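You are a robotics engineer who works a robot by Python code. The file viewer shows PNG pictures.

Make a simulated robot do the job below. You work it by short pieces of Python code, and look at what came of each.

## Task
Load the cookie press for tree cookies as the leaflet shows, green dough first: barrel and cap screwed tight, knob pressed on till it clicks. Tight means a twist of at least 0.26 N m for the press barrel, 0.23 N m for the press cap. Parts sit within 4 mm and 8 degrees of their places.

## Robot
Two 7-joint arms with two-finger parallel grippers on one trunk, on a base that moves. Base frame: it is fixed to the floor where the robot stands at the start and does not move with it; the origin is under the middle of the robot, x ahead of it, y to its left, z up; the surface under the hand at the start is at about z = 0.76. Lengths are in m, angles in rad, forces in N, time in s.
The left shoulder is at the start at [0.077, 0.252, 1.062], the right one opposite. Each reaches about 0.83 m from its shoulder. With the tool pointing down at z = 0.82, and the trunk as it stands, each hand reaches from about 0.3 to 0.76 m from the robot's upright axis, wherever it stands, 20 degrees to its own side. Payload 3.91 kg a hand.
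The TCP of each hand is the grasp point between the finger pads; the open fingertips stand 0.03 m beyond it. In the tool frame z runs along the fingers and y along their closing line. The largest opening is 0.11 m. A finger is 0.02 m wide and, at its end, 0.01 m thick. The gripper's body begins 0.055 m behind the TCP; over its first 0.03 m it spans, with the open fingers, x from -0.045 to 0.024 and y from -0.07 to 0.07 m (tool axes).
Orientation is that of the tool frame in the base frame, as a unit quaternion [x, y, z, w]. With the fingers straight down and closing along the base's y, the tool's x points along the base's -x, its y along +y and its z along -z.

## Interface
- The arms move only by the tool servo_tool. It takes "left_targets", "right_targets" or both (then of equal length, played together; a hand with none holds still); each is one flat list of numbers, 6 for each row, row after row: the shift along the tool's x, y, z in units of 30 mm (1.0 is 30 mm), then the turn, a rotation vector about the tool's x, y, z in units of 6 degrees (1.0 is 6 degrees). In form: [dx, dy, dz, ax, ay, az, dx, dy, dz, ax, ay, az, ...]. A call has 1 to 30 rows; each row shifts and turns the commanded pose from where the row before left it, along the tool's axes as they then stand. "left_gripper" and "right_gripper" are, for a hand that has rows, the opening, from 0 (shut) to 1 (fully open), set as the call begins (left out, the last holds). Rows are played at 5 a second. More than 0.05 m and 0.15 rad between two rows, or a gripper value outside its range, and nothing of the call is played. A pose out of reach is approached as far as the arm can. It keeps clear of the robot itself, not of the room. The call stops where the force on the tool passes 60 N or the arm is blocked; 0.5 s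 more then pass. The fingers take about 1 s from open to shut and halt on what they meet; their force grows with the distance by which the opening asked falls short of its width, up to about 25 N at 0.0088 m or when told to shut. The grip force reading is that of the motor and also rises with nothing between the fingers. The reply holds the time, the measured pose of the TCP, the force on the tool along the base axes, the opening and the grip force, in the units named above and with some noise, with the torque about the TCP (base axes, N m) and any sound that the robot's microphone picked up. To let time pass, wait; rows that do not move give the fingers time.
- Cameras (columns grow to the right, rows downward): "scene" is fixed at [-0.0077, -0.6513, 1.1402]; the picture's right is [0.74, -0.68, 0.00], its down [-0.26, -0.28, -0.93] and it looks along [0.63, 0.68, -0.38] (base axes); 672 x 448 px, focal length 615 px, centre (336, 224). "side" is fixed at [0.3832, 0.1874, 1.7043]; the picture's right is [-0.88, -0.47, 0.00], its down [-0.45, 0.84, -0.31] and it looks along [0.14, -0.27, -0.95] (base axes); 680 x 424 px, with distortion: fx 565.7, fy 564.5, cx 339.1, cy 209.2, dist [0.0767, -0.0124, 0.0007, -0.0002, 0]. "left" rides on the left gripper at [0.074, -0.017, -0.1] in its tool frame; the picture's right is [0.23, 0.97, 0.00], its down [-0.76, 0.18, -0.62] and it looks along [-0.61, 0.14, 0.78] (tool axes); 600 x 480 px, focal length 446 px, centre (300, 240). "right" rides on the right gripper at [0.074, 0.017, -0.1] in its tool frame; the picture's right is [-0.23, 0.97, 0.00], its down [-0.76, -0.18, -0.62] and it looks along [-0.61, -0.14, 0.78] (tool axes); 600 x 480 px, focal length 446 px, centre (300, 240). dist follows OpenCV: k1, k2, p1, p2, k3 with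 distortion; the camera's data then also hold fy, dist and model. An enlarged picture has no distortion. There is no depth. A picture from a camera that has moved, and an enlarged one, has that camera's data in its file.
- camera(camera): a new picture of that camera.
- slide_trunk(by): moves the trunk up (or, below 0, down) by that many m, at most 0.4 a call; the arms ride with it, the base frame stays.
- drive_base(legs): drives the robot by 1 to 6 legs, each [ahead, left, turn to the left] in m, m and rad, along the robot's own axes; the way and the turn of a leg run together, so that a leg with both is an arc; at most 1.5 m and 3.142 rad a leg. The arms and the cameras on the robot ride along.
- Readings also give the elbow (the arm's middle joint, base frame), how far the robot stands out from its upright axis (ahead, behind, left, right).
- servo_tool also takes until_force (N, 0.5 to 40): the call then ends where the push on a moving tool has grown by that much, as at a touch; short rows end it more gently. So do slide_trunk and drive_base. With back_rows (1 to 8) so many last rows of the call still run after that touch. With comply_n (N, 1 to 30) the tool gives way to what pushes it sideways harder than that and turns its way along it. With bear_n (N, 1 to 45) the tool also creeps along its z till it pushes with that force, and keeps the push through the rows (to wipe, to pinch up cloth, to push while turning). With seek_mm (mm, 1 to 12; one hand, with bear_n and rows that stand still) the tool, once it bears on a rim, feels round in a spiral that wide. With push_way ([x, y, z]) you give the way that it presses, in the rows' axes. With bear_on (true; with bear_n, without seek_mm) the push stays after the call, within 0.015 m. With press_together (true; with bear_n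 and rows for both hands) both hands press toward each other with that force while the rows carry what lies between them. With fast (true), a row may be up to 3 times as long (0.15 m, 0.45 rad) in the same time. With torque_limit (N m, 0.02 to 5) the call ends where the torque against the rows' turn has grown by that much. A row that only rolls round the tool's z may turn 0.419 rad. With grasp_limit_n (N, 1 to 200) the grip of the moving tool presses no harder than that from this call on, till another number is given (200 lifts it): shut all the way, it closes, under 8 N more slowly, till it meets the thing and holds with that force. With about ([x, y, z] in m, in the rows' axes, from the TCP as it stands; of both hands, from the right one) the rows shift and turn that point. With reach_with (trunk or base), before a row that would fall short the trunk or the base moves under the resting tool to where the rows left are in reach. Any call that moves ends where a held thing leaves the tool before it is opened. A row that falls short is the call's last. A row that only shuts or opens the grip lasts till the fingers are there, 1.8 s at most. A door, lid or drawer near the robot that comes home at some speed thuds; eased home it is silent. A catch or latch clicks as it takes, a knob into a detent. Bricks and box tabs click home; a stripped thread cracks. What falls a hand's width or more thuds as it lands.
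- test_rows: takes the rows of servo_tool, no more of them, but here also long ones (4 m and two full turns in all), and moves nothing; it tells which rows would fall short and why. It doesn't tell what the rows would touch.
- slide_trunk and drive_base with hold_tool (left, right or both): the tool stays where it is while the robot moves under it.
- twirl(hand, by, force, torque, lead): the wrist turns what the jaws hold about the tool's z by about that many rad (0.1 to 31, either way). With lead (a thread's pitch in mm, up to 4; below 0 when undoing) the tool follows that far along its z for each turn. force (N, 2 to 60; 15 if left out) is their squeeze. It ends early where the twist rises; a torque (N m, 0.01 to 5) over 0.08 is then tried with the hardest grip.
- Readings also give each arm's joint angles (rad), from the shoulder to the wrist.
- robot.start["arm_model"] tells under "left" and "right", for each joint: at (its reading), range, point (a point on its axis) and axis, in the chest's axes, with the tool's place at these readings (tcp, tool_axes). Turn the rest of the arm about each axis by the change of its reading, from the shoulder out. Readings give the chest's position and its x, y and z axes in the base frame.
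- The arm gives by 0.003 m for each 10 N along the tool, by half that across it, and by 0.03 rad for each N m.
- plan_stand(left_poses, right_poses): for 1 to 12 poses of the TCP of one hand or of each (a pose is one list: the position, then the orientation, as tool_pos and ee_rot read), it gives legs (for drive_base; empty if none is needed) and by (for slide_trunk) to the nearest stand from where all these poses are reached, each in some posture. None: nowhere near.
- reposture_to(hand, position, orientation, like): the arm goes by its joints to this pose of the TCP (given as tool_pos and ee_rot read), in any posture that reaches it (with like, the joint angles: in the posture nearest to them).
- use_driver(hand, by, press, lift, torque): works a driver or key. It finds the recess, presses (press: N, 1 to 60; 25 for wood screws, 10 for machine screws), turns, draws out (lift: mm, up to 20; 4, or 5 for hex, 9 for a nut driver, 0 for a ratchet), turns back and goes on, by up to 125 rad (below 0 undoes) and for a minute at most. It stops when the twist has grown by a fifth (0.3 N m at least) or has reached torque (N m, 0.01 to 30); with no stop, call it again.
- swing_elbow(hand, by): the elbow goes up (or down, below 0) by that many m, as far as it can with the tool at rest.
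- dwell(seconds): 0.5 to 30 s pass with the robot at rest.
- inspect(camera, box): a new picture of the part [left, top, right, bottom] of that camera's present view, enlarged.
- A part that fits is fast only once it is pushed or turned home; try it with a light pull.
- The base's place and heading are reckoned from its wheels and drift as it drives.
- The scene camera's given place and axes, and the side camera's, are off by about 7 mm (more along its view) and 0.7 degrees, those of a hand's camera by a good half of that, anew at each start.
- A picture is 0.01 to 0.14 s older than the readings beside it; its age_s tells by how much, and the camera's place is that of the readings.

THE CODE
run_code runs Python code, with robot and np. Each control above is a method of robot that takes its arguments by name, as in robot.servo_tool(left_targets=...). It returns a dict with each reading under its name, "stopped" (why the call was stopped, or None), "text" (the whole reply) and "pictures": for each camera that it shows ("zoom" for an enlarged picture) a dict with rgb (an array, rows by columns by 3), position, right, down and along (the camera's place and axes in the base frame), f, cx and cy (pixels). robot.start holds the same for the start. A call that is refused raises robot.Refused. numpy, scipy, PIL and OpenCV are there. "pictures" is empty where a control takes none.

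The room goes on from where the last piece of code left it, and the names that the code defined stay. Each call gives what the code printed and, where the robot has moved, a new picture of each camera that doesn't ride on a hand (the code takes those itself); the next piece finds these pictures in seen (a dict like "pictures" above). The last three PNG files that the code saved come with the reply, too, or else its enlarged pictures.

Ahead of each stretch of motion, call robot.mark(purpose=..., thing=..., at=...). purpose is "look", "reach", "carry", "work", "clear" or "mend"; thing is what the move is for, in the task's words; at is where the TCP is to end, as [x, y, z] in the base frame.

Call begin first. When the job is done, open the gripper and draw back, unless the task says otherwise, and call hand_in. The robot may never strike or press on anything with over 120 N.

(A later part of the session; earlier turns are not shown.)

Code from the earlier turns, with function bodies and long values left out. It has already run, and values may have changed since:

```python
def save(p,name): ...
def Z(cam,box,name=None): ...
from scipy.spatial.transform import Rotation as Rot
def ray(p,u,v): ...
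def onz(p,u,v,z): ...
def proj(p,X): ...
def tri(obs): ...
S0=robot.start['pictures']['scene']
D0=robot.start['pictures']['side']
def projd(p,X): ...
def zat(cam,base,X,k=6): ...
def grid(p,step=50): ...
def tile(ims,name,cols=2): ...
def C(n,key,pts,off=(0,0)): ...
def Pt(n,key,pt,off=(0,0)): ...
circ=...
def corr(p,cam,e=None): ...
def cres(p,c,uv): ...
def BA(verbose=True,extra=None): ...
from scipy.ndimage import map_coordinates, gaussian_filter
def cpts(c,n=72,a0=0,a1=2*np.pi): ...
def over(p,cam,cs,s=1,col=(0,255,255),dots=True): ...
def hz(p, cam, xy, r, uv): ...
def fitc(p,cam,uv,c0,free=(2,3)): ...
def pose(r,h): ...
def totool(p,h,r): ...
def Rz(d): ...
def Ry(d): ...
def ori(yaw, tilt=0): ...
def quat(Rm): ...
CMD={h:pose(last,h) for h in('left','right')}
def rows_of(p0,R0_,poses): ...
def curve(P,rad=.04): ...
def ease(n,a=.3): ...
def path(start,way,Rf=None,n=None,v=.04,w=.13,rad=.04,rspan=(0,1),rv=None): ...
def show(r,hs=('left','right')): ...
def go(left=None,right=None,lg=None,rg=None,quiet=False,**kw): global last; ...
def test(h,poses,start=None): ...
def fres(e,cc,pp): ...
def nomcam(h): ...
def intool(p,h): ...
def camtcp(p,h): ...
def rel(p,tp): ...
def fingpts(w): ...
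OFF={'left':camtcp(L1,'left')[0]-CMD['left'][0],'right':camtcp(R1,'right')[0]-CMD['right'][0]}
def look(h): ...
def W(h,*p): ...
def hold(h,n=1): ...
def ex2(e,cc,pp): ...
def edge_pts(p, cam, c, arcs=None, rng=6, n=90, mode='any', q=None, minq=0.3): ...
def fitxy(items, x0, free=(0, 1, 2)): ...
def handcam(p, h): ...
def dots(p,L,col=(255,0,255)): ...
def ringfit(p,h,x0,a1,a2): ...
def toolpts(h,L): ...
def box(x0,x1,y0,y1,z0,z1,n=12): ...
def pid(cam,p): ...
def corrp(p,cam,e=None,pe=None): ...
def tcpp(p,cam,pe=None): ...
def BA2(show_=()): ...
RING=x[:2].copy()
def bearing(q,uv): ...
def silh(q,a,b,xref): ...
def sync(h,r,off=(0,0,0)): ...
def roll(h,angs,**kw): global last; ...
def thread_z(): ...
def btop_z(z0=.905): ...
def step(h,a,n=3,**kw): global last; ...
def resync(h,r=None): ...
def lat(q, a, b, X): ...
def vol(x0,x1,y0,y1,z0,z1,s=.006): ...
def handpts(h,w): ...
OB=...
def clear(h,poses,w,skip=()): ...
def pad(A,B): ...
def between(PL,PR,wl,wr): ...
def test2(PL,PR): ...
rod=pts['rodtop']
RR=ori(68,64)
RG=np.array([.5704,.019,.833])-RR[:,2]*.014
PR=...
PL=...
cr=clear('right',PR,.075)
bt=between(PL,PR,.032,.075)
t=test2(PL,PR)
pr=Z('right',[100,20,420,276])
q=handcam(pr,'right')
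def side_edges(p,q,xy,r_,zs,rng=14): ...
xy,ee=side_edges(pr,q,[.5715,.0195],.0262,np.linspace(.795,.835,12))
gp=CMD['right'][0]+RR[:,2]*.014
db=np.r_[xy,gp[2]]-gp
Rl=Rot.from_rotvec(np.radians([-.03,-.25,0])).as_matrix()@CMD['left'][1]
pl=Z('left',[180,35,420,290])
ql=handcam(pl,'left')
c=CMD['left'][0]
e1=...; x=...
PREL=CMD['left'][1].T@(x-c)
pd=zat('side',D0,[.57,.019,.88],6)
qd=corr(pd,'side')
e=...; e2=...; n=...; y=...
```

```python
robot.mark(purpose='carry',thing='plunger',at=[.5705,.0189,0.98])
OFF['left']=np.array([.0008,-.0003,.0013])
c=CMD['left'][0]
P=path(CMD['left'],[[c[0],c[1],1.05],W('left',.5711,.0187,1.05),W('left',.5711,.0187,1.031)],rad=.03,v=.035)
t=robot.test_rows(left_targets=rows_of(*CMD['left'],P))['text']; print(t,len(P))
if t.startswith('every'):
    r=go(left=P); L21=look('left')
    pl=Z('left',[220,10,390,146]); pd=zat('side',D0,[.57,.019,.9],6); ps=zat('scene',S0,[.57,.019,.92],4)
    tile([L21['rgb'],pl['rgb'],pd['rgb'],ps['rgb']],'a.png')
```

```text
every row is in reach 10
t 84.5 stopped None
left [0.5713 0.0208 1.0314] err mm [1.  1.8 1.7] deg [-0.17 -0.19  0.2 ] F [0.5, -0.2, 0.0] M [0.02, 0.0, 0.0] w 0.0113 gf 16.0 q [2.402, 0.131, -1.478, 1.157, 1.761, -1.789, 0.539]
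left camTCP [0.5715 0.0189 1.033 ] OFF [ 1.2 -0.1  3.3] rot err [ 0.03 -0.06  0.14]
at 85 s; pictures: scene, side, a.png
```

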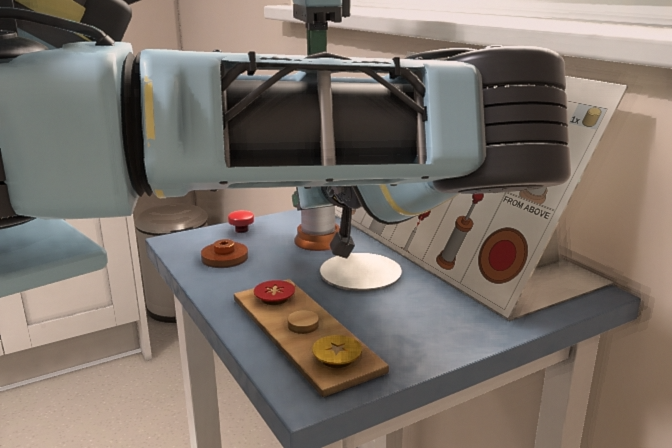

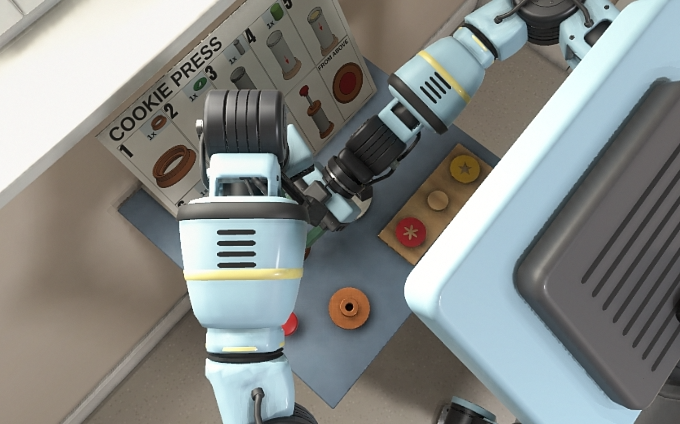

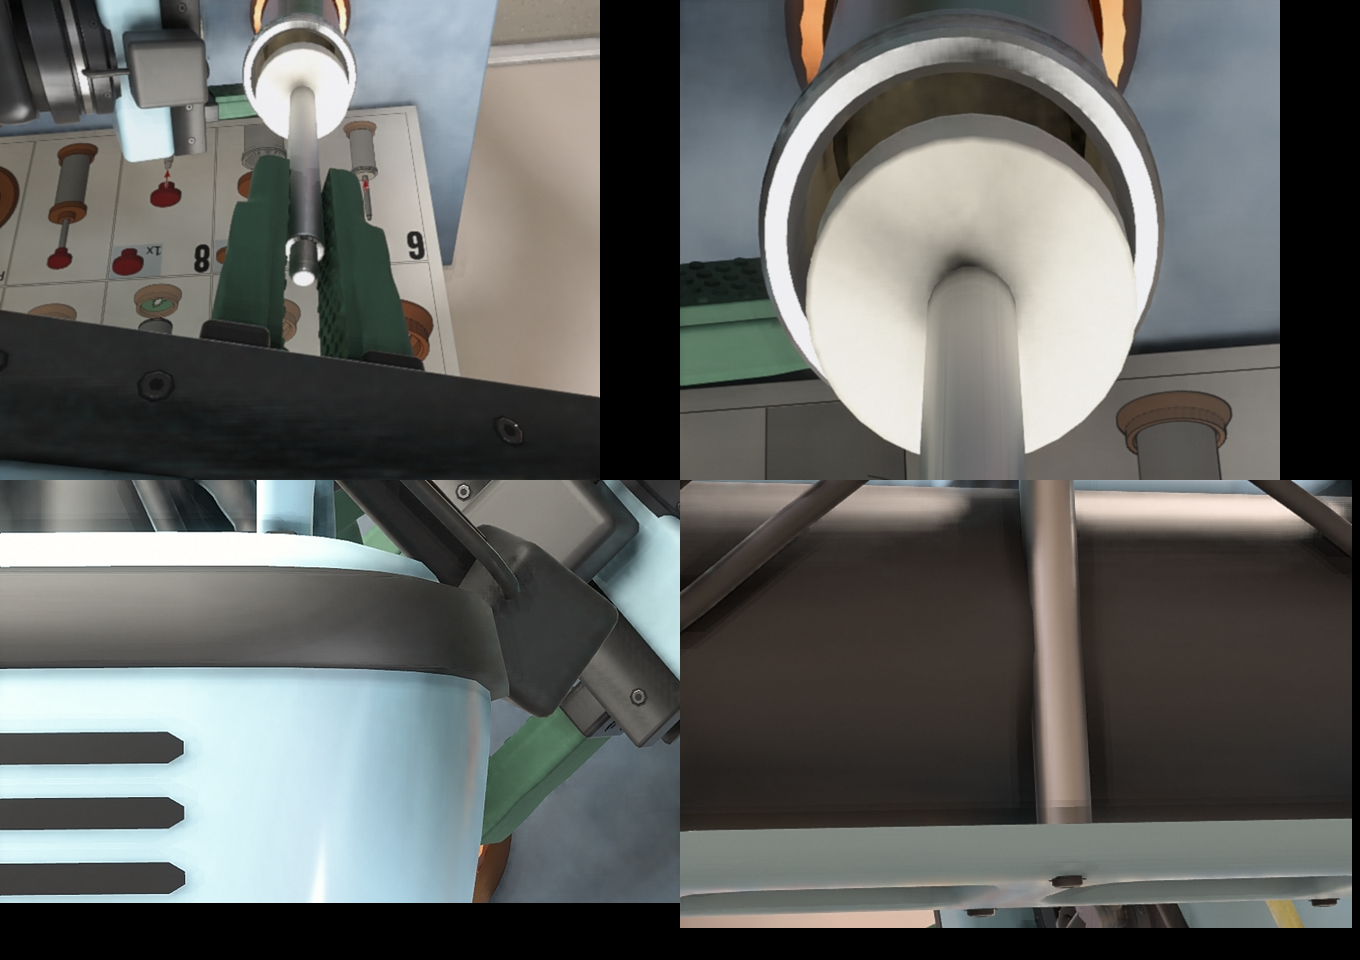

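```python
ql=handcam(pl,'left'); c=CMD['left'][0]
x=c+CMD['left'][1]@PREL
for rng in(10,5,3):
    e1=edge_pts(pl,'left',[*x,.0224],[(110,200),(340,70)],q=ql,rng=rng,mode=(-1,-1,-1)); x,e,n=fitxy([(ql,0,.0224,e1)],x,(0,1))
print('piston',(x-c)*1e3,e,n, 'free z',(fitxy([(ql,0,.0224,e1)],x)[0]-c)*1e3)
y,e,n=fitxy([(ql,0,.025,[(105,230),(456,220),(290,61)])],[c[0],c[1],c[2]-.1282],(0,1))
for rng in(5,3):
    e2=edge_pts(pl,'left',[*y,.025],[(160,10)],q=ql,rng=rng,mode=(1,1,1)); y,e,n=fitxy([(ql,0,.025,e2)],y,(0,1))
print('mouth',(y-c)*1e3,e,n,'free z',(fitxy([(ql,0,.025,e2)],y)[0]-c)*1e3)
dots(pl,[e1,e2]).save('a.png')
```

```text
piston [  -0.7144    0.3986 -111.    ] 0.3 35 free z [  -0.3272    0.2672 -111.8012]
mouth [  -2.9013   -0.4034 -128.2   ] 0.48 44 free z [  -2.5767   -0.5236 -129.9806]
at 85 s; pictures: a.png
```

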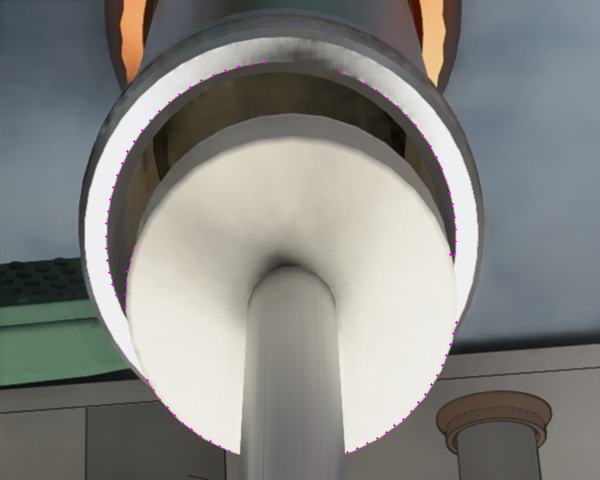

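```python
c,Rc=CMD['left']; c=c+[-.0019,-.0008,0]
r=go(left=[(c-[0,0,z],Rc) for z in (.002,.005,.010,.018,.028,.038,.046,.050,.053,.056,.059,.062,.065)],until_force=3.5); show(r,['right'])
L22=look('left'); pl=Z('left',[200,40,420,300]); save(pl,'a.png')
```

```text
t 87.7 stopped stopped in row 10 (left hand): the force on the tool changed by as much as was asked; the commanded pose now lies on the row's line, as far along as the tool got
left [0.5707 0.0188 0.9797] err mm [ 2.3  0.6 15. ] deg [-0.03 -0.11  0.2 ] F [-0.2, 0.6, 0.7] M [0.03, -0.01, 0.01] w 0.0113 gf 15.1 q [2.313, 0.157, -1.499, 1.239, 1.702, -1.719, 0.578]
t 87.7 stopped stopped in row 10 (left hand): the force on the tool changed by as much as was asked; the commanded pose now lies on the row's line, as far along as the tool got
right [0.5644 0.0083 0.8387] err mm [-1.3  0.2  0.1] deg [-0.08 -0.02  0.06] F [-0.3, -0.1, 0.0] M [0.11, 0.05, -0.01] w 0.0518 gf 19.5 q [2.114, 0.56, -1.955, 1.751, -1.969, 0.073, -2.831]
left camTCP [0.5707 0.017  0.9801] OFF [ 2.3 -1.2 15.4] rot err [ 0.14 -0.11  0.11]
at 88 s; pictures: scene, side, a.png
```

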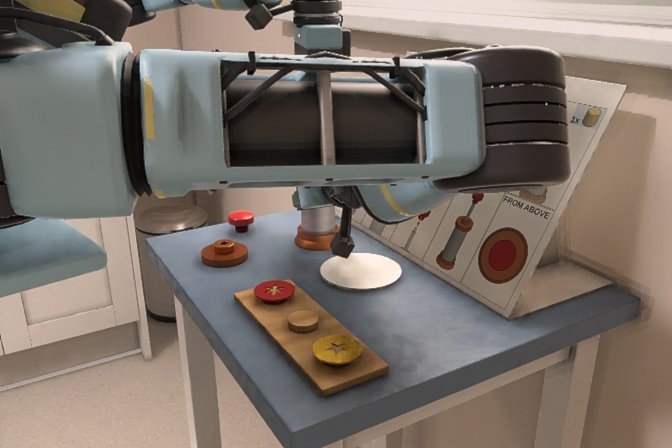

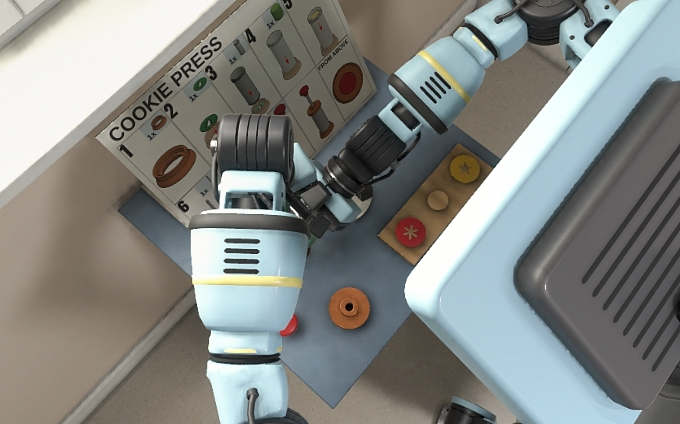

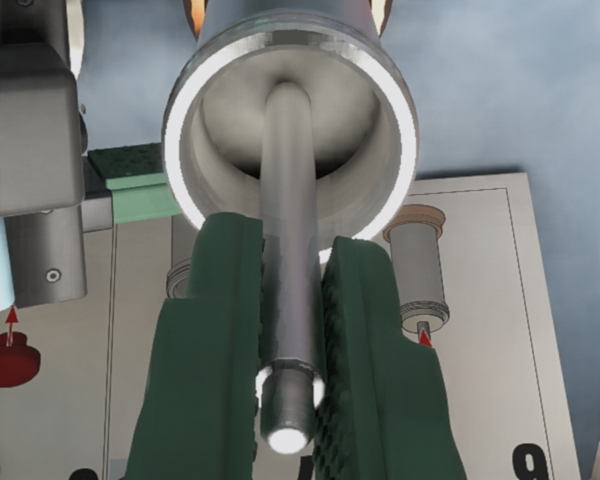

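```python
resync('left'); OFF['left']=np.array([0,-.001,.0008])
OB['rod']=[.5705,.0189,.9944,.006]; OB.pop('piston')
cp=circ['boss']; c=CMD['left'][0]
P=hold('left',1)+path(CMD['left'],[c+[-.07,.04,0],W('left',cp[0],cp[1],.92),W('left',cp[0],cp[1],.8075)],ori(-30),rad=.05,v=.035)
cl=clear('left',P,.046); bt=between(P,[CMD['right']],.046,.052); t=robot.test_rows(left_targets=rows_of(*CMD['left'],P))['text']; print(cl,bt,t)
if t.startswith('every') and bt.min()>.02:
    robot.mark(purpose='reach',thing='press cap',at=[float(cp[0]),float(cp[1]),0.807])
    r=go(left=P,lg=.046); L23=look('left')
    pl=Z('left',[180,60,440,280]); pd=zat('side',D0,[.57,.019,.94],5); ps=zat('scene',S0,[cp[0],cp[1],.785],6); ps2=zat('scene',S0,[.57,.019,.99],6)
    tile([pl['rgb'],pd['rgb'],ps['rgb'],ps2['rgb']],'a.png')
```

```text
{'barrel': 0.046, 'rod': 0.017, 'cap': 0.004, 'boss': 0.007, 'knob': 0.051, 'red': 0.1, 'table': 0.016, 'leaflet': 0.146} [0.044 0.044 0.046 0.056 0.06  0.061 0.069 0.078 0.059 0.048 0.047 0.047] every row is in reach
t 90.7 stopped None
left [0.4241 0.065  0.8065] err mm [-3.1 -0.1 -0.2] deg [-0.06 -0.22  0.2 ] F [0.0, 0.0, 0.4] M [0.04, 0.02, -0.02] w 0.0462 gf 0.1 q [2.054, 0.45, -1.674, 1.993, 1.442, -1.477, 1.033]
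left camTCP [0.4246 0.0638 0.8085] OFF [-2.6 -1.3  1.8] rot err [ 0.09 -0.17  0.13]
at 91 s; pictures: scene, side, a.png
```

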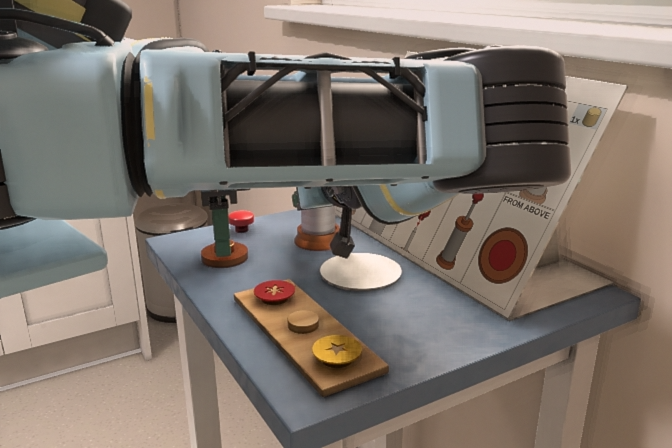

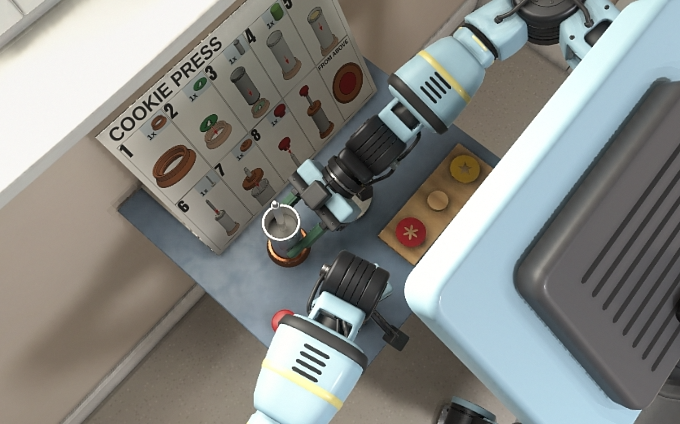

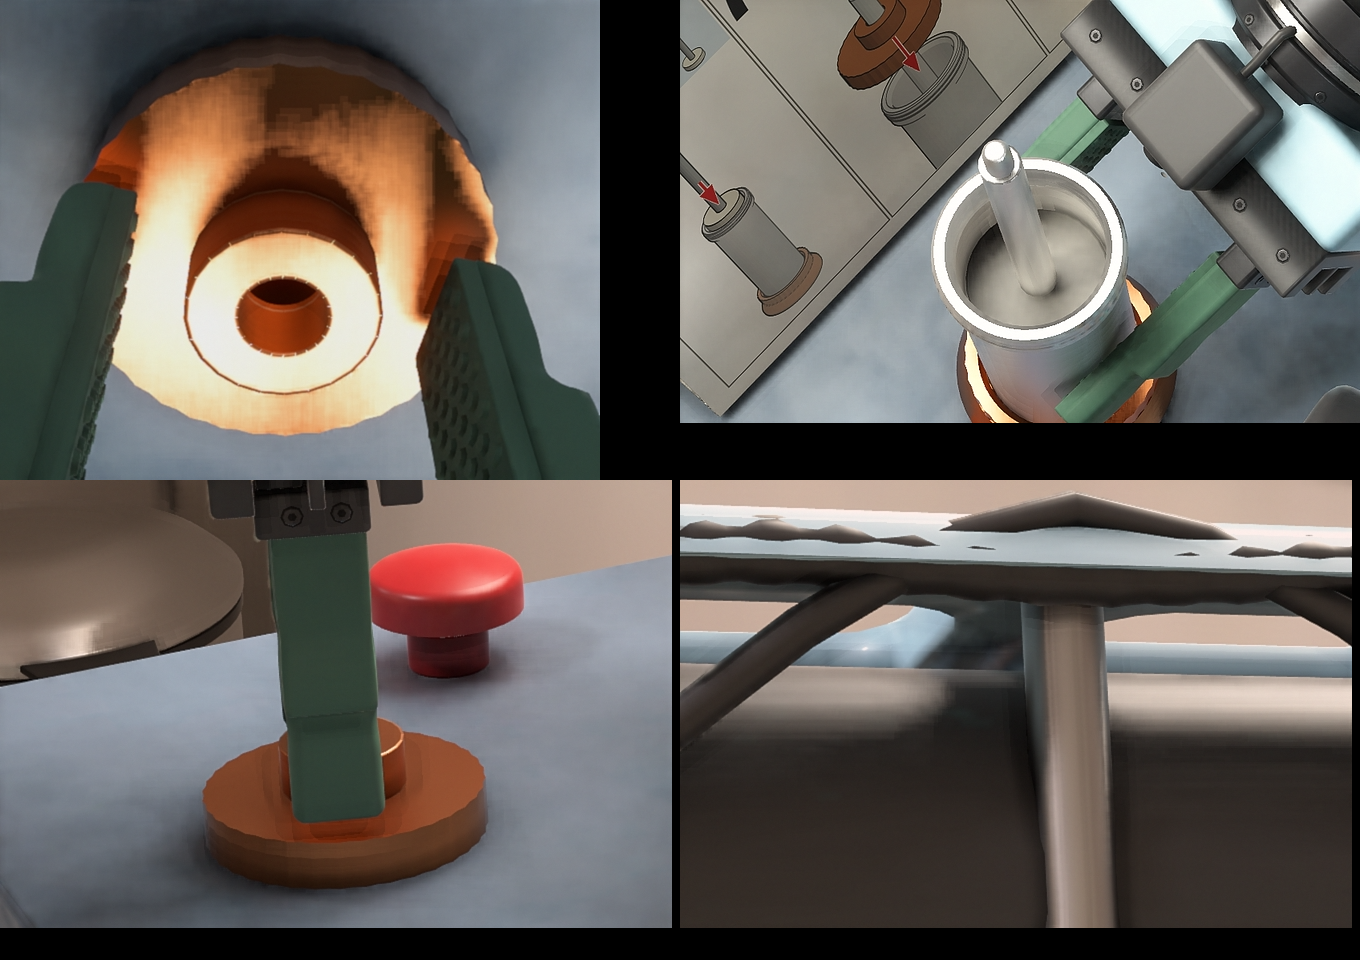

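```python
ql=handcam(pl,'left'); c=CMD['left'][0]
its=[(ql,0,.0147,[(185,312),(382,316),(284,231),(283,393)]),(ql,0,.0071,[(236,315),(332,316),(284,277),(283,355)]),(ql,-.012,.0339,[(290,435),(290,65)])]
x,e,n=fitxy(its,c-[0,0,.023]); print('boss',(x-c)*1e3,e)
qd=corr(pd,'side'); print('rod tip',onz(qd,315,153,.9944),'rod foot',onz(qd,358,279,.8705))
y=np.r_[RING,.904]
for rng in (8,4):
    e2=edge_pts(pd,'side',[*y,.025],[(290,220)],rng=rng,mode=(1,1,1)); y,e,n=fitxy([(qd,0,.025,e2)],y,(0,1))
print('mouth',y,e,n)
```

```text
boss [  2.7193  -1.1483 -24.6065] 0.59
rod tip [0.571  0.0183 0.9944] rod foot [0.5702 0.0187 0.8705]
mouth [0.5705 0.0185 0.904 ] 0.26 73
at 91 s; pictures: none, as the robot has not moved
```

```python
def bossfit(x0):
    p=Z('left',[180,60,440,280]); q=handcam(p,'left'); x=np.array(x0)
    for rng in(14,7,3):
        e1=edge_pts(p,'left',[*x,.0071],None,q=q,rng=rng,mode=(0,1,1),n=40); e2=edge_pts(p,'left',[*x,.0145],[(200,340)],q=q,rng=rng,mode=(0,-1,-1),n=60); e3=edge_pts(p,'left',[x[0],x[1],x[2]-.012,.0339],[(50,130)],q=q,rng=rng,mode=(-1,0,1))
        x,e,n=fitxy([(q,0,.0071,e1),(q,0,.0145,e2),(q,-.012,.0339,e3)],x)
    print('boss rel',(x-CMD['left'][0])*1e3,e,n); return x,dots(p,[e1,e2,e3],(0,0,255))
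r=go(left=path(CMD['left'],[CMD['left'][0]+[.0018,-.0009,-.003]],n=2))
x,im=bossfit(x); im.save('a.png')
d=x-CMD['left'][0]
if np.linalg.norm(d[:2])<.0015 and -.0235<d[2]<-.020:
    r=go(left=hold('left'),lg=0,grasp_limit_n=25)
    x,im2=bossfit(x); tile([im,im2],'a.png'); CREL=CMD['left'][1].T@(x-CMD['left'][0]); print(CREL)
```

```text
t 91.4 stopped None
left [0.4291 0.0634 0.8038] err mm [ 0.1 -0.8  0.1] deg [-0.03 -0.11  0.2 ] F [-0.6, 0.0, -0.1] M [0.0, -0.01, 0.0] w 0.0462 gf 0.0 q [2.049, 0.445, -1.676, 1.981, 1.438, -1.473, 1.026]
boss rel [  0.8098  -0.1464 -22.6518] 0.79 80
t 92.0 stopped None
left [0.4291 0.0634 0.8037] err mm [ 0.1 -0.8  0. ] deg [-0.03 -0.11  0.2 ] F [-0.6, 0.1, 0.3] M [0.03, 0.01, -0.01] w 0.0293 gf 24.6 q [2.049, 0.445, -1.676, 1.981, 1.438, -1.473, 1.026]
boss rel [  0.768   -0.3291 -22.6756] 0.91 76
[-0.0008  0.0001  0.0227]
at 92 s; pictures: scene, side, a.png
```

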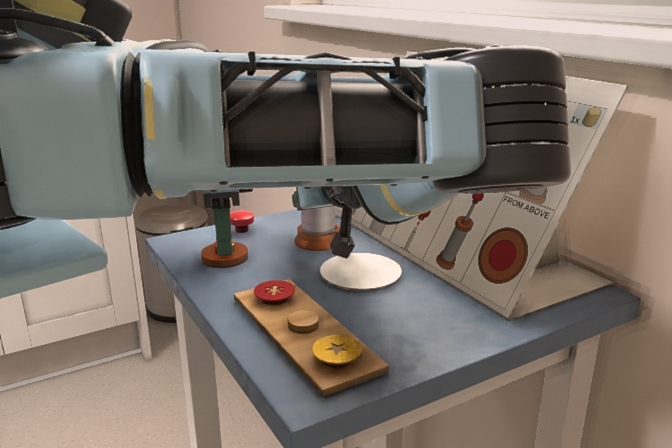

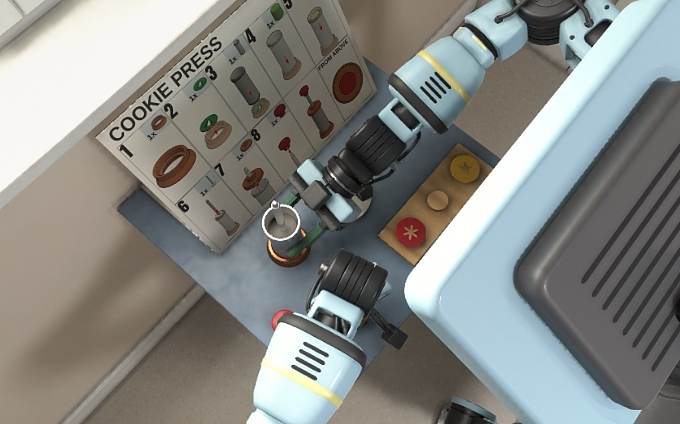

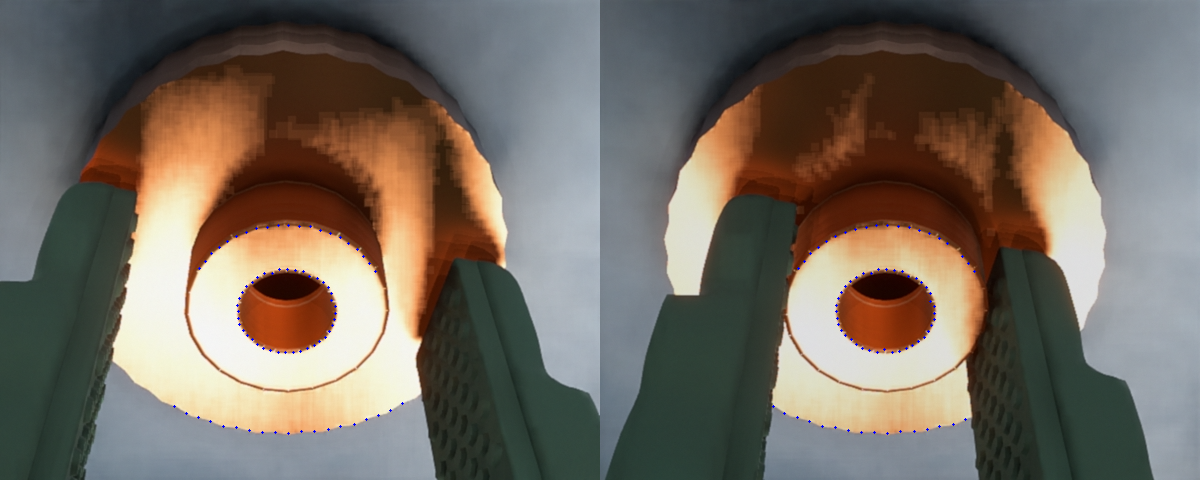

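```python
print(between([(np.array([.5705,.0187,.938]),ori(a)) for a in range(0,360,20)],[CMD['right']],.04,.052))
c=CMD['left'][0]; Rf=ori(100); OFF['left']=np.array([.0015,-.0005,.0018])
tg=np.array([.5709,.0184])-(Rf@CREL)[:2]
P=path(CMD['left'],[[c[0],c[1],.90],[.47,.055,1.065],W('left',*tg,1.068),W('left',*tg,1.049)],Rf,rad=.05,v=.035,w=.145,rspan=(.08,.95))
capp=np.array([p+Q@CREL for p,Q in P]); dd=np.hypot(capp[:,0]-.5705,capp[:,1]-.0187)-.034-.006; print(len(P),np.round(dd,3),np.round(capp[:,2]-.024-.9944,3))
cl=clear('left',P,.03,('cap','boss')); bt=between(P,[CMD['right']],.03,.052); t=robot.test_rows(left_targets=rows_of(*CMD['left'],P+[(P[-1][0]-[0,0,.1],Rf)]))['text']; print(cl,bt,t)
```

```text
[0.01  0.012 0.019 0.028 0.026 0.017 0.011 0.009 0.011 0.01  0.012 0.019 0.028 0.026 0.017 0.011 0.009 0.011]
23 [ 0.108  0.108  0.108  0.108  0.108  0.107  0.105  0.102  0.099  0.094  0.089  0.084  0.079  0.072  0.06   0.042  0.022  0.003 -0.015 -0.029 -0.038
 -0.039 -0.039] [-0.235 -0.228 -0.217 -0.202 -0.185 -0.165 -0.145 -0.125 -0.105 -0.085 -0.065 -0.045 -0.025 -0.006  0.01   0.02   0.024  0.025  0.024  0.021  0.015
  0.008  0.006]
{'barrel': 0.068, 'rod': 0.024, 'knob': 0.057, 'red': 0.107, 'table': 0.015, 'leaflet': 0.176} [0.045 0.045 0.045 0.046 0.053 0.062 0.065 0.063 0.063 0.069 0.081 0.094 0.109 0.12  0.128 0.132 0.132 0.131 0.126 0.119 0.112 0.107 0.105] every row is in reach
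at 92 s; pictures: scene, side
```

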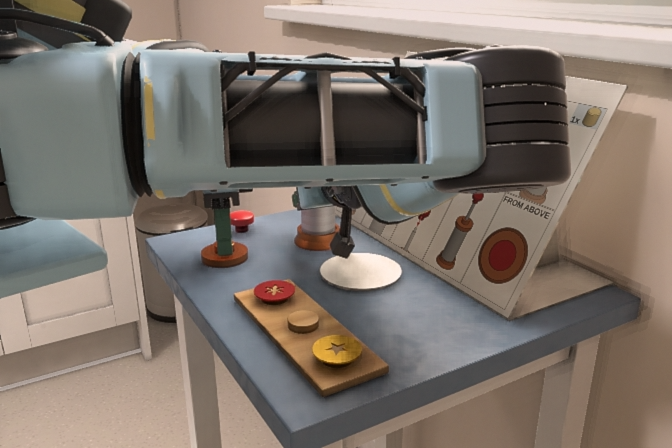

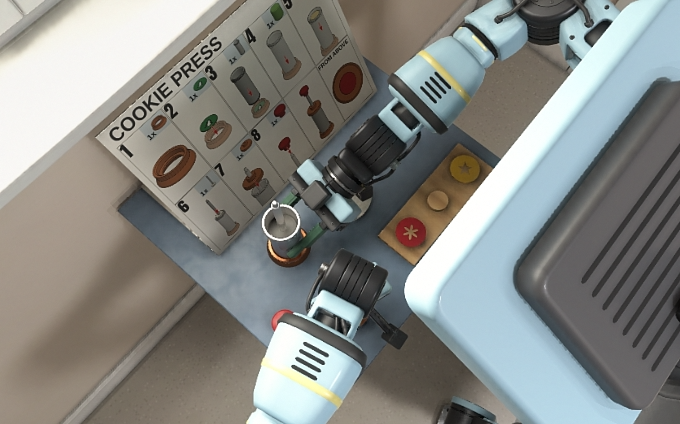

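```python
robot.mark(purpose='carry',thing='press cap',at=[.5705,.0187,0.947])
r=go(left=P); L24=look('left')
pl=Z('left',[200,0,420,176]); ps=zat('scene',S0,[.57,.019,1.01],6)
tile([L24['rgb'],pl['rgb'],ps['rgb']],'a.png')
```

```text
t 97.1 stopped None
left [0.5703 0.0182 1.0474] err mm [0.7 0.1 0.2] deg [ 0.09 -0.07 -0.18] F [0.9, 0.0, -0.6] M [0.01, -0.02, 0.0] w 0.0293 gf 24.5 q [2.492, 0.117, -1.576, 1.126, 1.876, -1.751, 2.78]
left camTCP [0.5683 0.0172 1.0483] OFF [-1.3 -0.9  1.1] rot err [ 0.03 -0.02 -0.11]
at 97 s; pictures: scene, side, a.png
```

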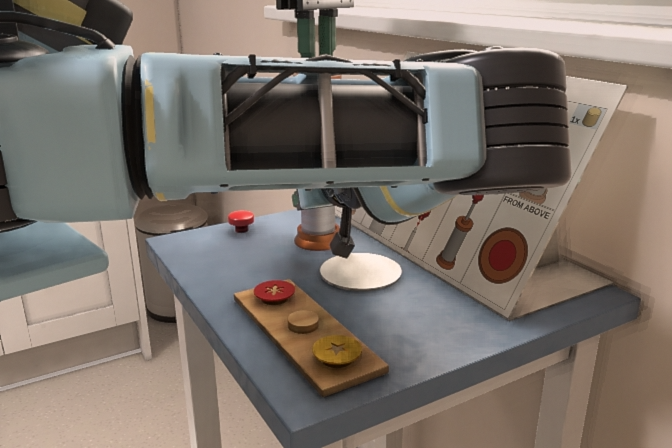

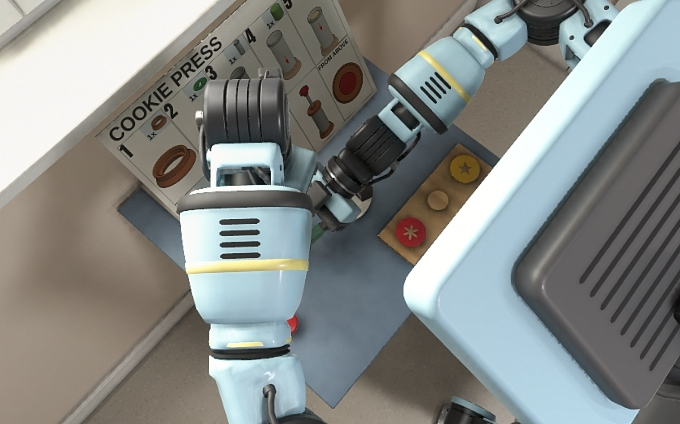

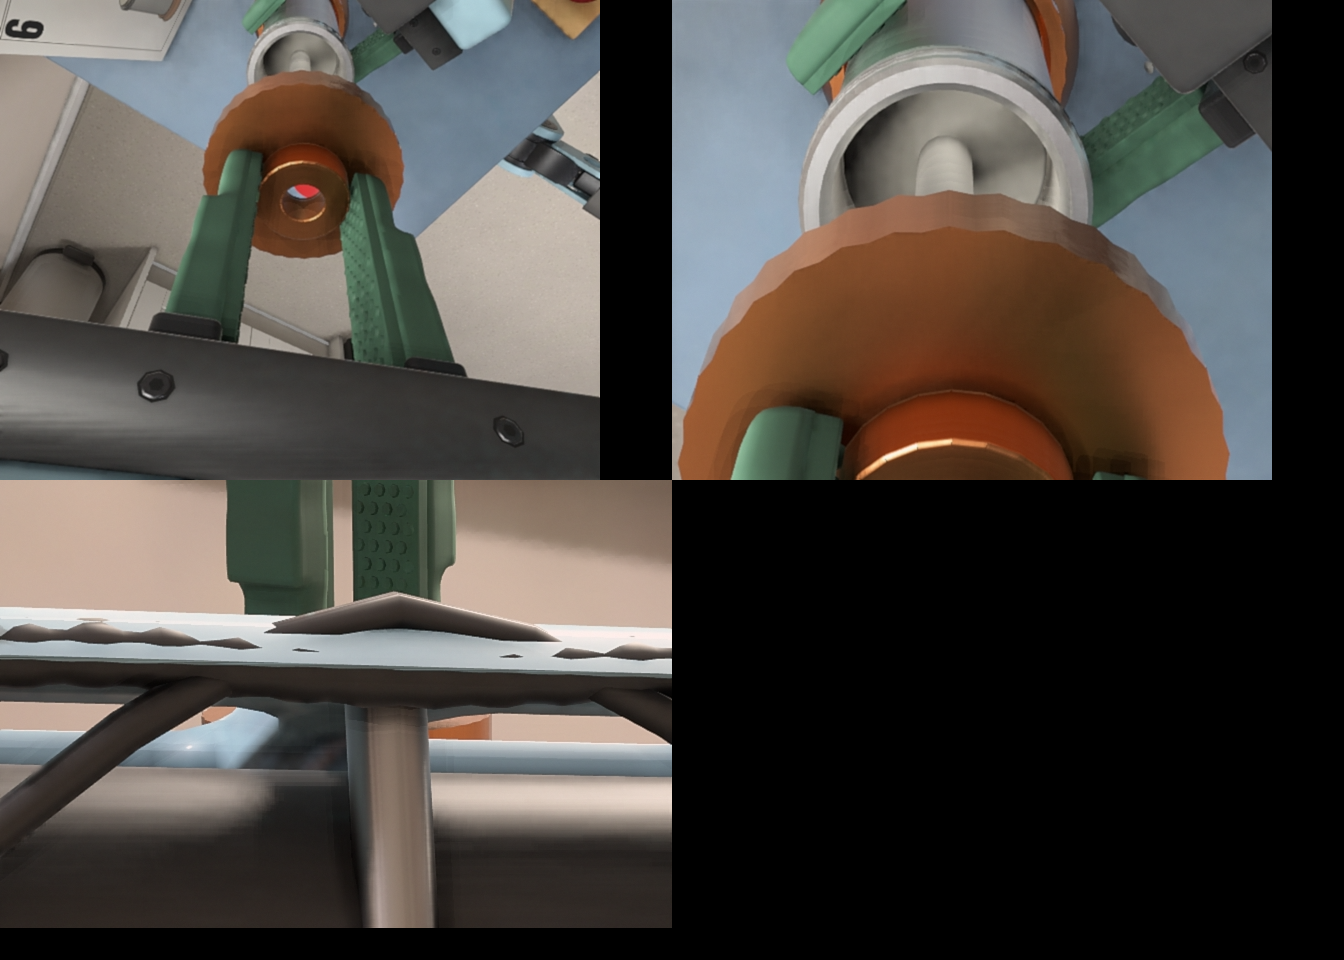

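```python
ql=handcam(pl,'left'); c=CMD['left'][0]
y,e,n=fitxy([(ql,0,.025,[(147,200),(275,82),(400,190)])],[c[0],c[1],c[2]-.1445],(0,1))
for rng in(5,3):
    e2=edge_pts(pl,'left',[*y,.025],[(185,350)],q=ql,rng=rng,mode=(1,1,1)); y,e,n=fitxy([(ql,0,.025,e2)],y,(0,1))
print('mouth',(y-c)*1e3,e,n,'free z',(fitxy([(ql,0,.025,e2)],y)[0]-c)*1e3); print('cap',CMD['left'][1]@CREL*1e3)
qs=corr(ps,'scene'); print('scene: cap right of rod tip by',lat(qs,(201,238),(492,243),[.571,.0183])*1e3,'of barrel axis',lat(qs,(201,238),(492,243),[.5705,.0186])*1e3)
p=Z('left',[180,60,440,280]); dots(p,[proj(handcam(p,'left'),cpts([*(c+CMD['left'][1]@CREL),r_])) for r_ in(.0071,.0145)],(0,255,255)).save('a.png')
```

```text
mouth [  -0.0266    2.4506 -144.5   ] 0.04 31 free z [  -0.0404    2.5163 -144.7965]
cap [ -0.2416   0.7999 -22.6756]
scene: cap right of rod tip by 0.9890251803143354 of barrel axis 1.5637365615531427
at 97 s; pictures: a.png
```

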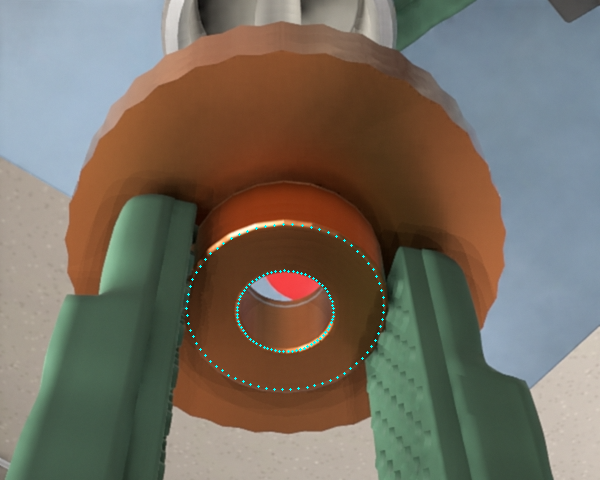

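```python
c,Rc=CMD['left']; c=c+[0,.0015,0]
r=go(left=[(c-[0,0,z],Rc) for z in (.003,.008,.016,.024,.030,.040,.055,.07,.085,.092,.096,.099,.102,.105,.108)],until_force=3.5); show(r,['right'])
L25=look('left'); pl=Z('left',[170,40,450,400]); save(pl,'a.png')
```

```text
t 99.3 stopped stopped in row 6 (left hand): the force on the tool changed by as much as was asked; the commanded pose now lies on the row's line, as far along as the tool got
left [0.5684 0.0191 1.0157] err mm [-1.2 -0.5 76.5] deg [ 0.09 -0.07 -0.18] F [0.0, -0.1, -0.4] M [0.0, 0.01, -0.03] w 0.0293 gf 25.1 q [2.44, 0.145, -1.587, 1.194, 1.84, -1.705, 2.81]
t 99.3 stopped stopped in row 6 (left hand): the force on the tool changed by as much as was asked; the commanded pose now lies on the row's line, as far along as the tool got
right [0.5644 0.0084 0.8387] err mm [-1.3  0.3  0.1] deg [-0.08 -0.02  0.06] F [-0.1, 0.4, 0.4] M [0.04, 0.08, 0.05] w 0.0518 gf 18.9 q [2.117, 0.562, -1.953, 1.754, -1.967, 0.079, -2.829]
left camTCP [0.5693 0.0177 1.0161] OFF [-0.3 -1.9 76.9] rot err [-0.03 -0.03 -0.17]
at 99 s; pictures: scene, side, a.png
```

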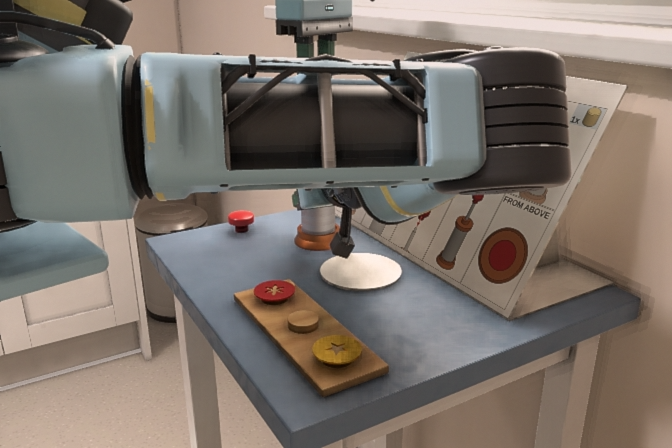

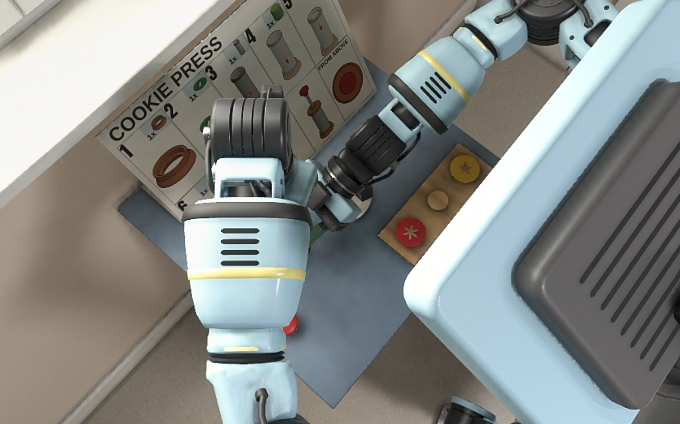

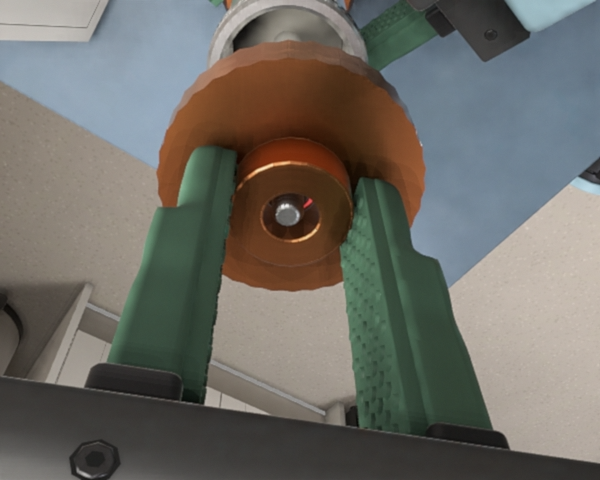

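```python
resync('left')
p=Z('left',[255,160,355,240]); q=handcam(p,'left'); c=CMD['left'][0]; cc=c+CMD['left'][1]@CREL
pw=Z('left',[200,0,420,176])
tile([p['rgb'],dots(p,[proj(q,cpts([*cc,r_])) for r_ in(.0071,.0145)]+[proj(q,cpts([cc[0],cc[1],.9944,.003],24))],(0,255,255)),pw['rgb']],'a.png')
```

```text
at 99 s; pictures: a.png
```

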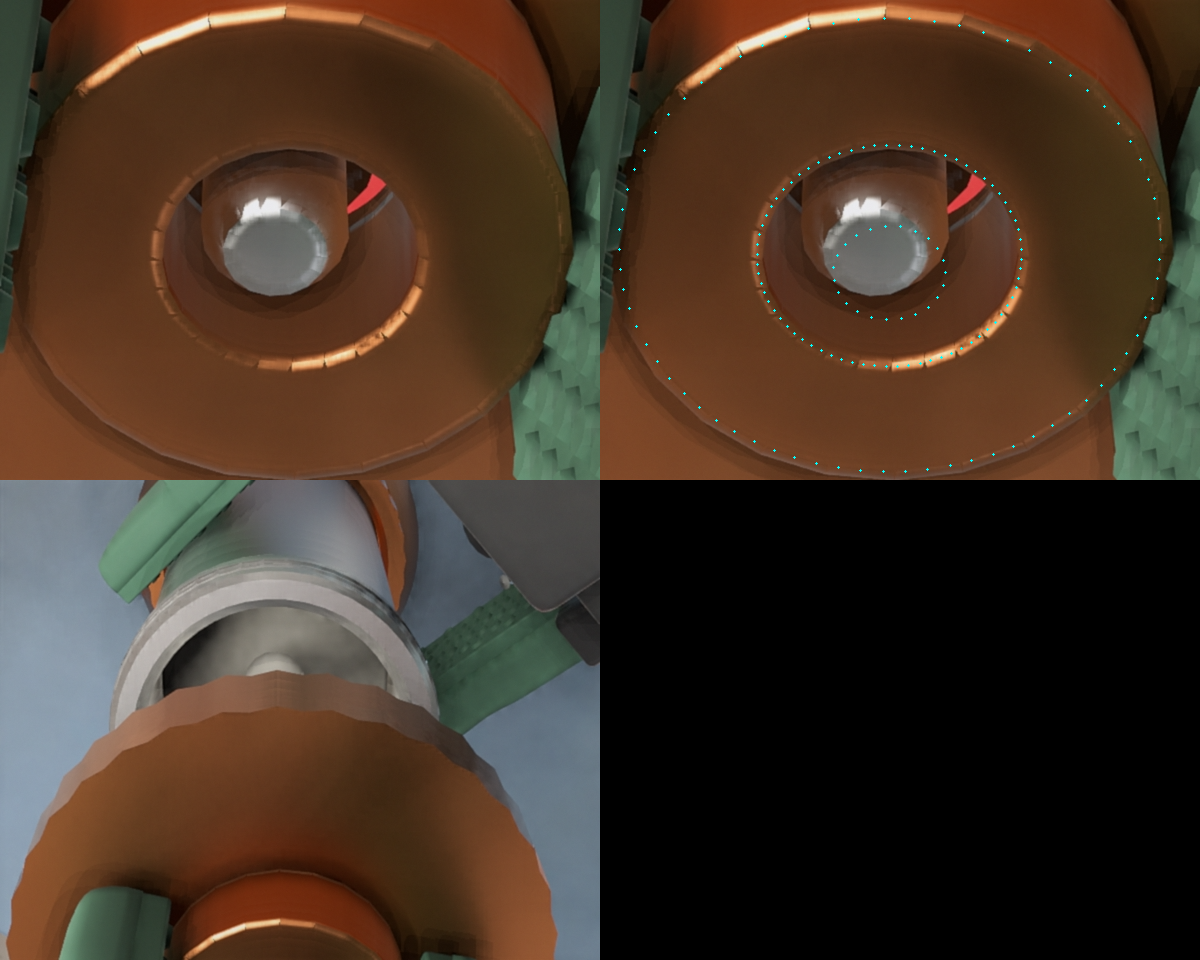

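```python
tip=onz(q,276,256,cc[2]+.001); h=onz(q,290,258,cc[2]); print((tip-h)*1e3)
ql=handcam(pw,'left'); y=np.array([c[0],c[1]+.001,c[2]-.1123])
for rng in(12,5,3):
    e2=edge_pts(pw,'left',[*y,.025],[(200,340)],q=ql,rng=rng,mode=(1,1,1)); y,e,n=fitxy([(ql,0,.025,e2)],y,(0,1))
print('mouth-cap',(y-cc)*1e3,e,n)
```

```text
[ 1.0001 -0.4366  1.    ]
mouth-cap [ -0.7513   0.0212 -89.6254] 0.33 17
at 99 s; pictures: none, as the robot has not moved
```

```python
y2,e,n=fitxy([(ql,-.0015,.0292,[(110,240),(438,225)]),(ql,0,.025,[(283,119)])],y,(0,1)); print((y2-cc)*1e3,e)
print('rod foot',(onz(ql,275,172,y[2]-.0335)-cc)*1e3)
im=dots(pw,[e2]); im=dots(im,[proj(ql,cpts([*y2,.025])),proj(ql,cpts([y2[0],y2[1],y2[2]-.0015,.0292])),proj(ql,cpts([y2[0],y2[1],y2[2]-.0335,.006],24)),proj(ql,cpts([cc[0],cc[1],cc[2]-.024,.0339]))],(0,255,255)); im.resize((1200,960)).save('a.png')
```

```text
[  0.8315  -0.087  -89.6254] 0.4
rod foot [   3.3526   -6.181  -123.1254]
at 99 s; pictures: a.png
```

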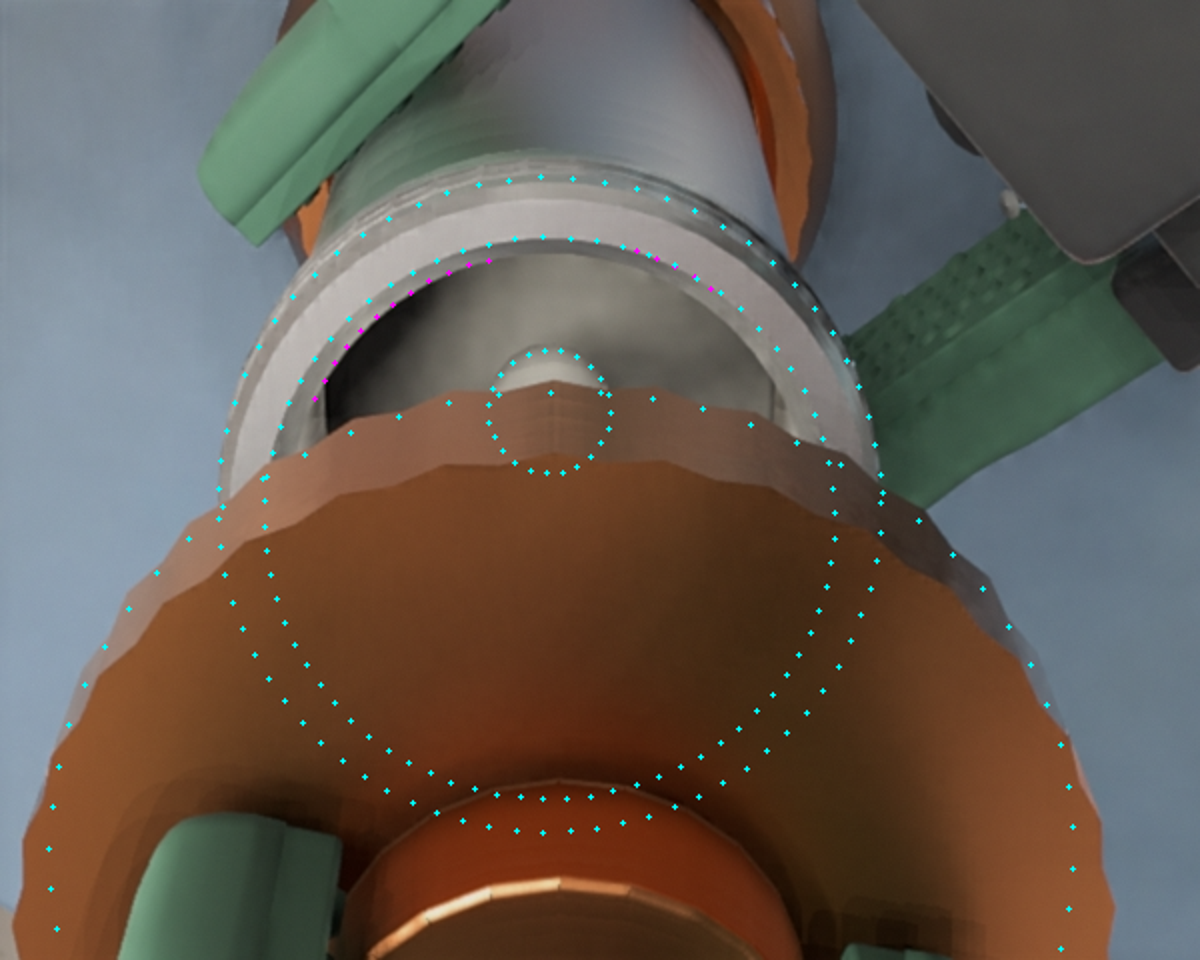

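```python
c=CMD['left'][0]+[.0010,-.0002,0]; Rc=ori(100)
r=go(left=[(c-[0,0,z],Rc) for z in (0,.001,.004,.010,.025,.04,.055,.061,.065,.068,.071,.074,.077)],until_force=5); show(r,['right'])
L26=look('left'); pl=Z('left',[170,40,450,400]); pr=robot.camera(camera='right')['pictures']['right']; tile([pl['rgb'],pr['rgb']],'a.png')
```

```text
t 103.6 stopped stopped in row 13 (left hand): the force on the tool changed by as much as was asked; the commanded pose now lies on the row's line, as far along as the tool got
left [0.5697 0.02   0.9464] err mm [0.3 1.1 7.7] deg [ 0.09 -0.07 -0.18] F [0.2, 0.2, 0.3] M [0.05, -0.02, 0.0] w 0.0293 gf 25.2 q [2.328, 0.175, -1.62, 1.279, 1.754, -1.611, 2.848]
t 103.6 stopped stopped in row 13 (left hand): the force on the tool changed by as much as was asked; the commanded pose now lies on the row's line, as far along as the tool got
right [0.5647 0.0083 0.8387] err mm [-1.   0.2  0.1] deg [-0.32 -0.06  0.21] F [0.7, -2.0, 0.7] M [-0.06, 0.06, 0.02] w 0.0518 gf 19.3 q [2.121, 0.562, -1.955, 1.754, -1.967, 0.077, -2.831]
left camTCP [0.5696 0.0194 0.9465] OFF [0.2 0.5 7.8] rot err [-0.05 -0.01 -0.04]
at 104 s; pictures: scene, side, a.png
```

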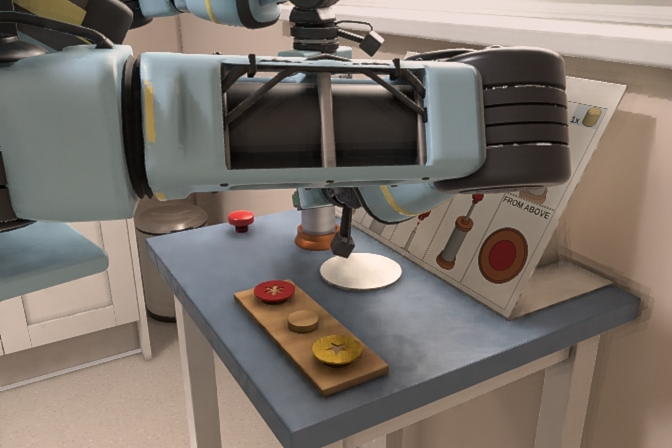

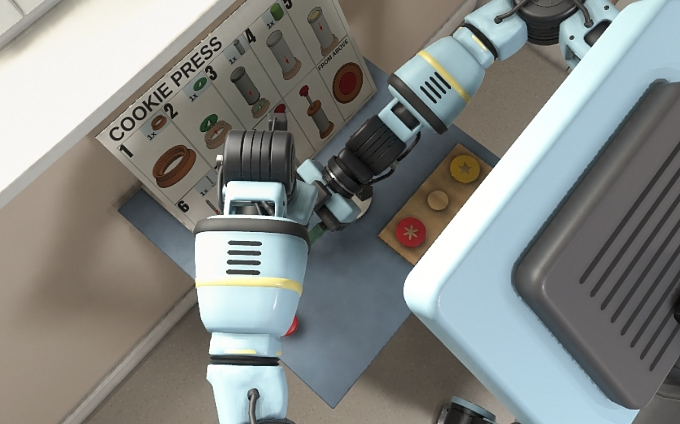

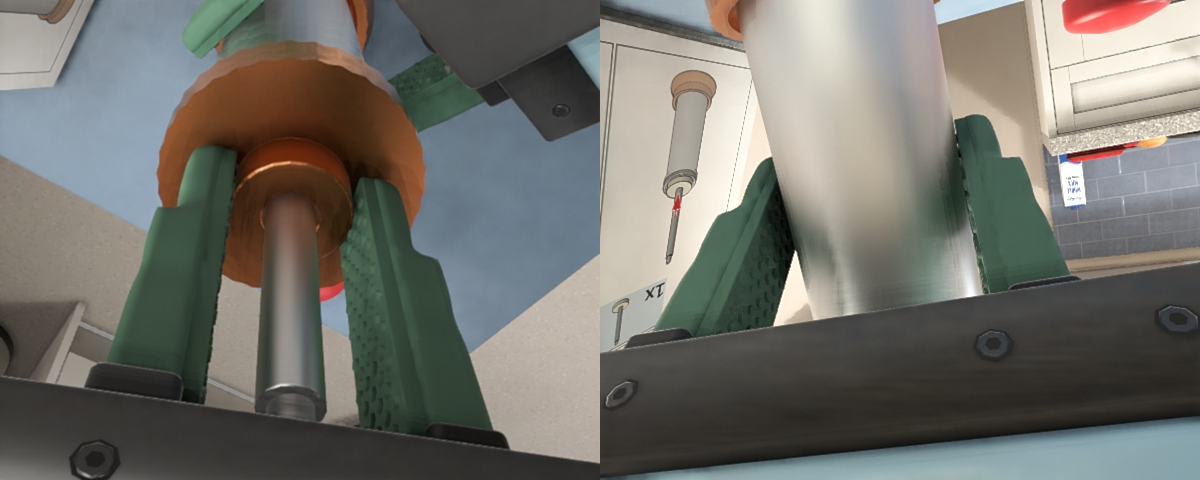

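```python
resync('left')
p=Z('left',[180,60,440,280]); q=handcam(p,'left'); c=CMD['left'][0]; cc=c+CMD['left'][1]@CREL
im=dots(p,[proj(q,cpts([*cc,.0145])),proj(q,cpts([cc[0],cc[1],cc[2]-.012,.0339])),proj(q,cpts([cc[0],cc[1],cc[2]-.024,.0339]))],(0,255,255)); im.resize((1200,960)).save('a.png')
```

```text
at 104 s; pictures: a.png
```

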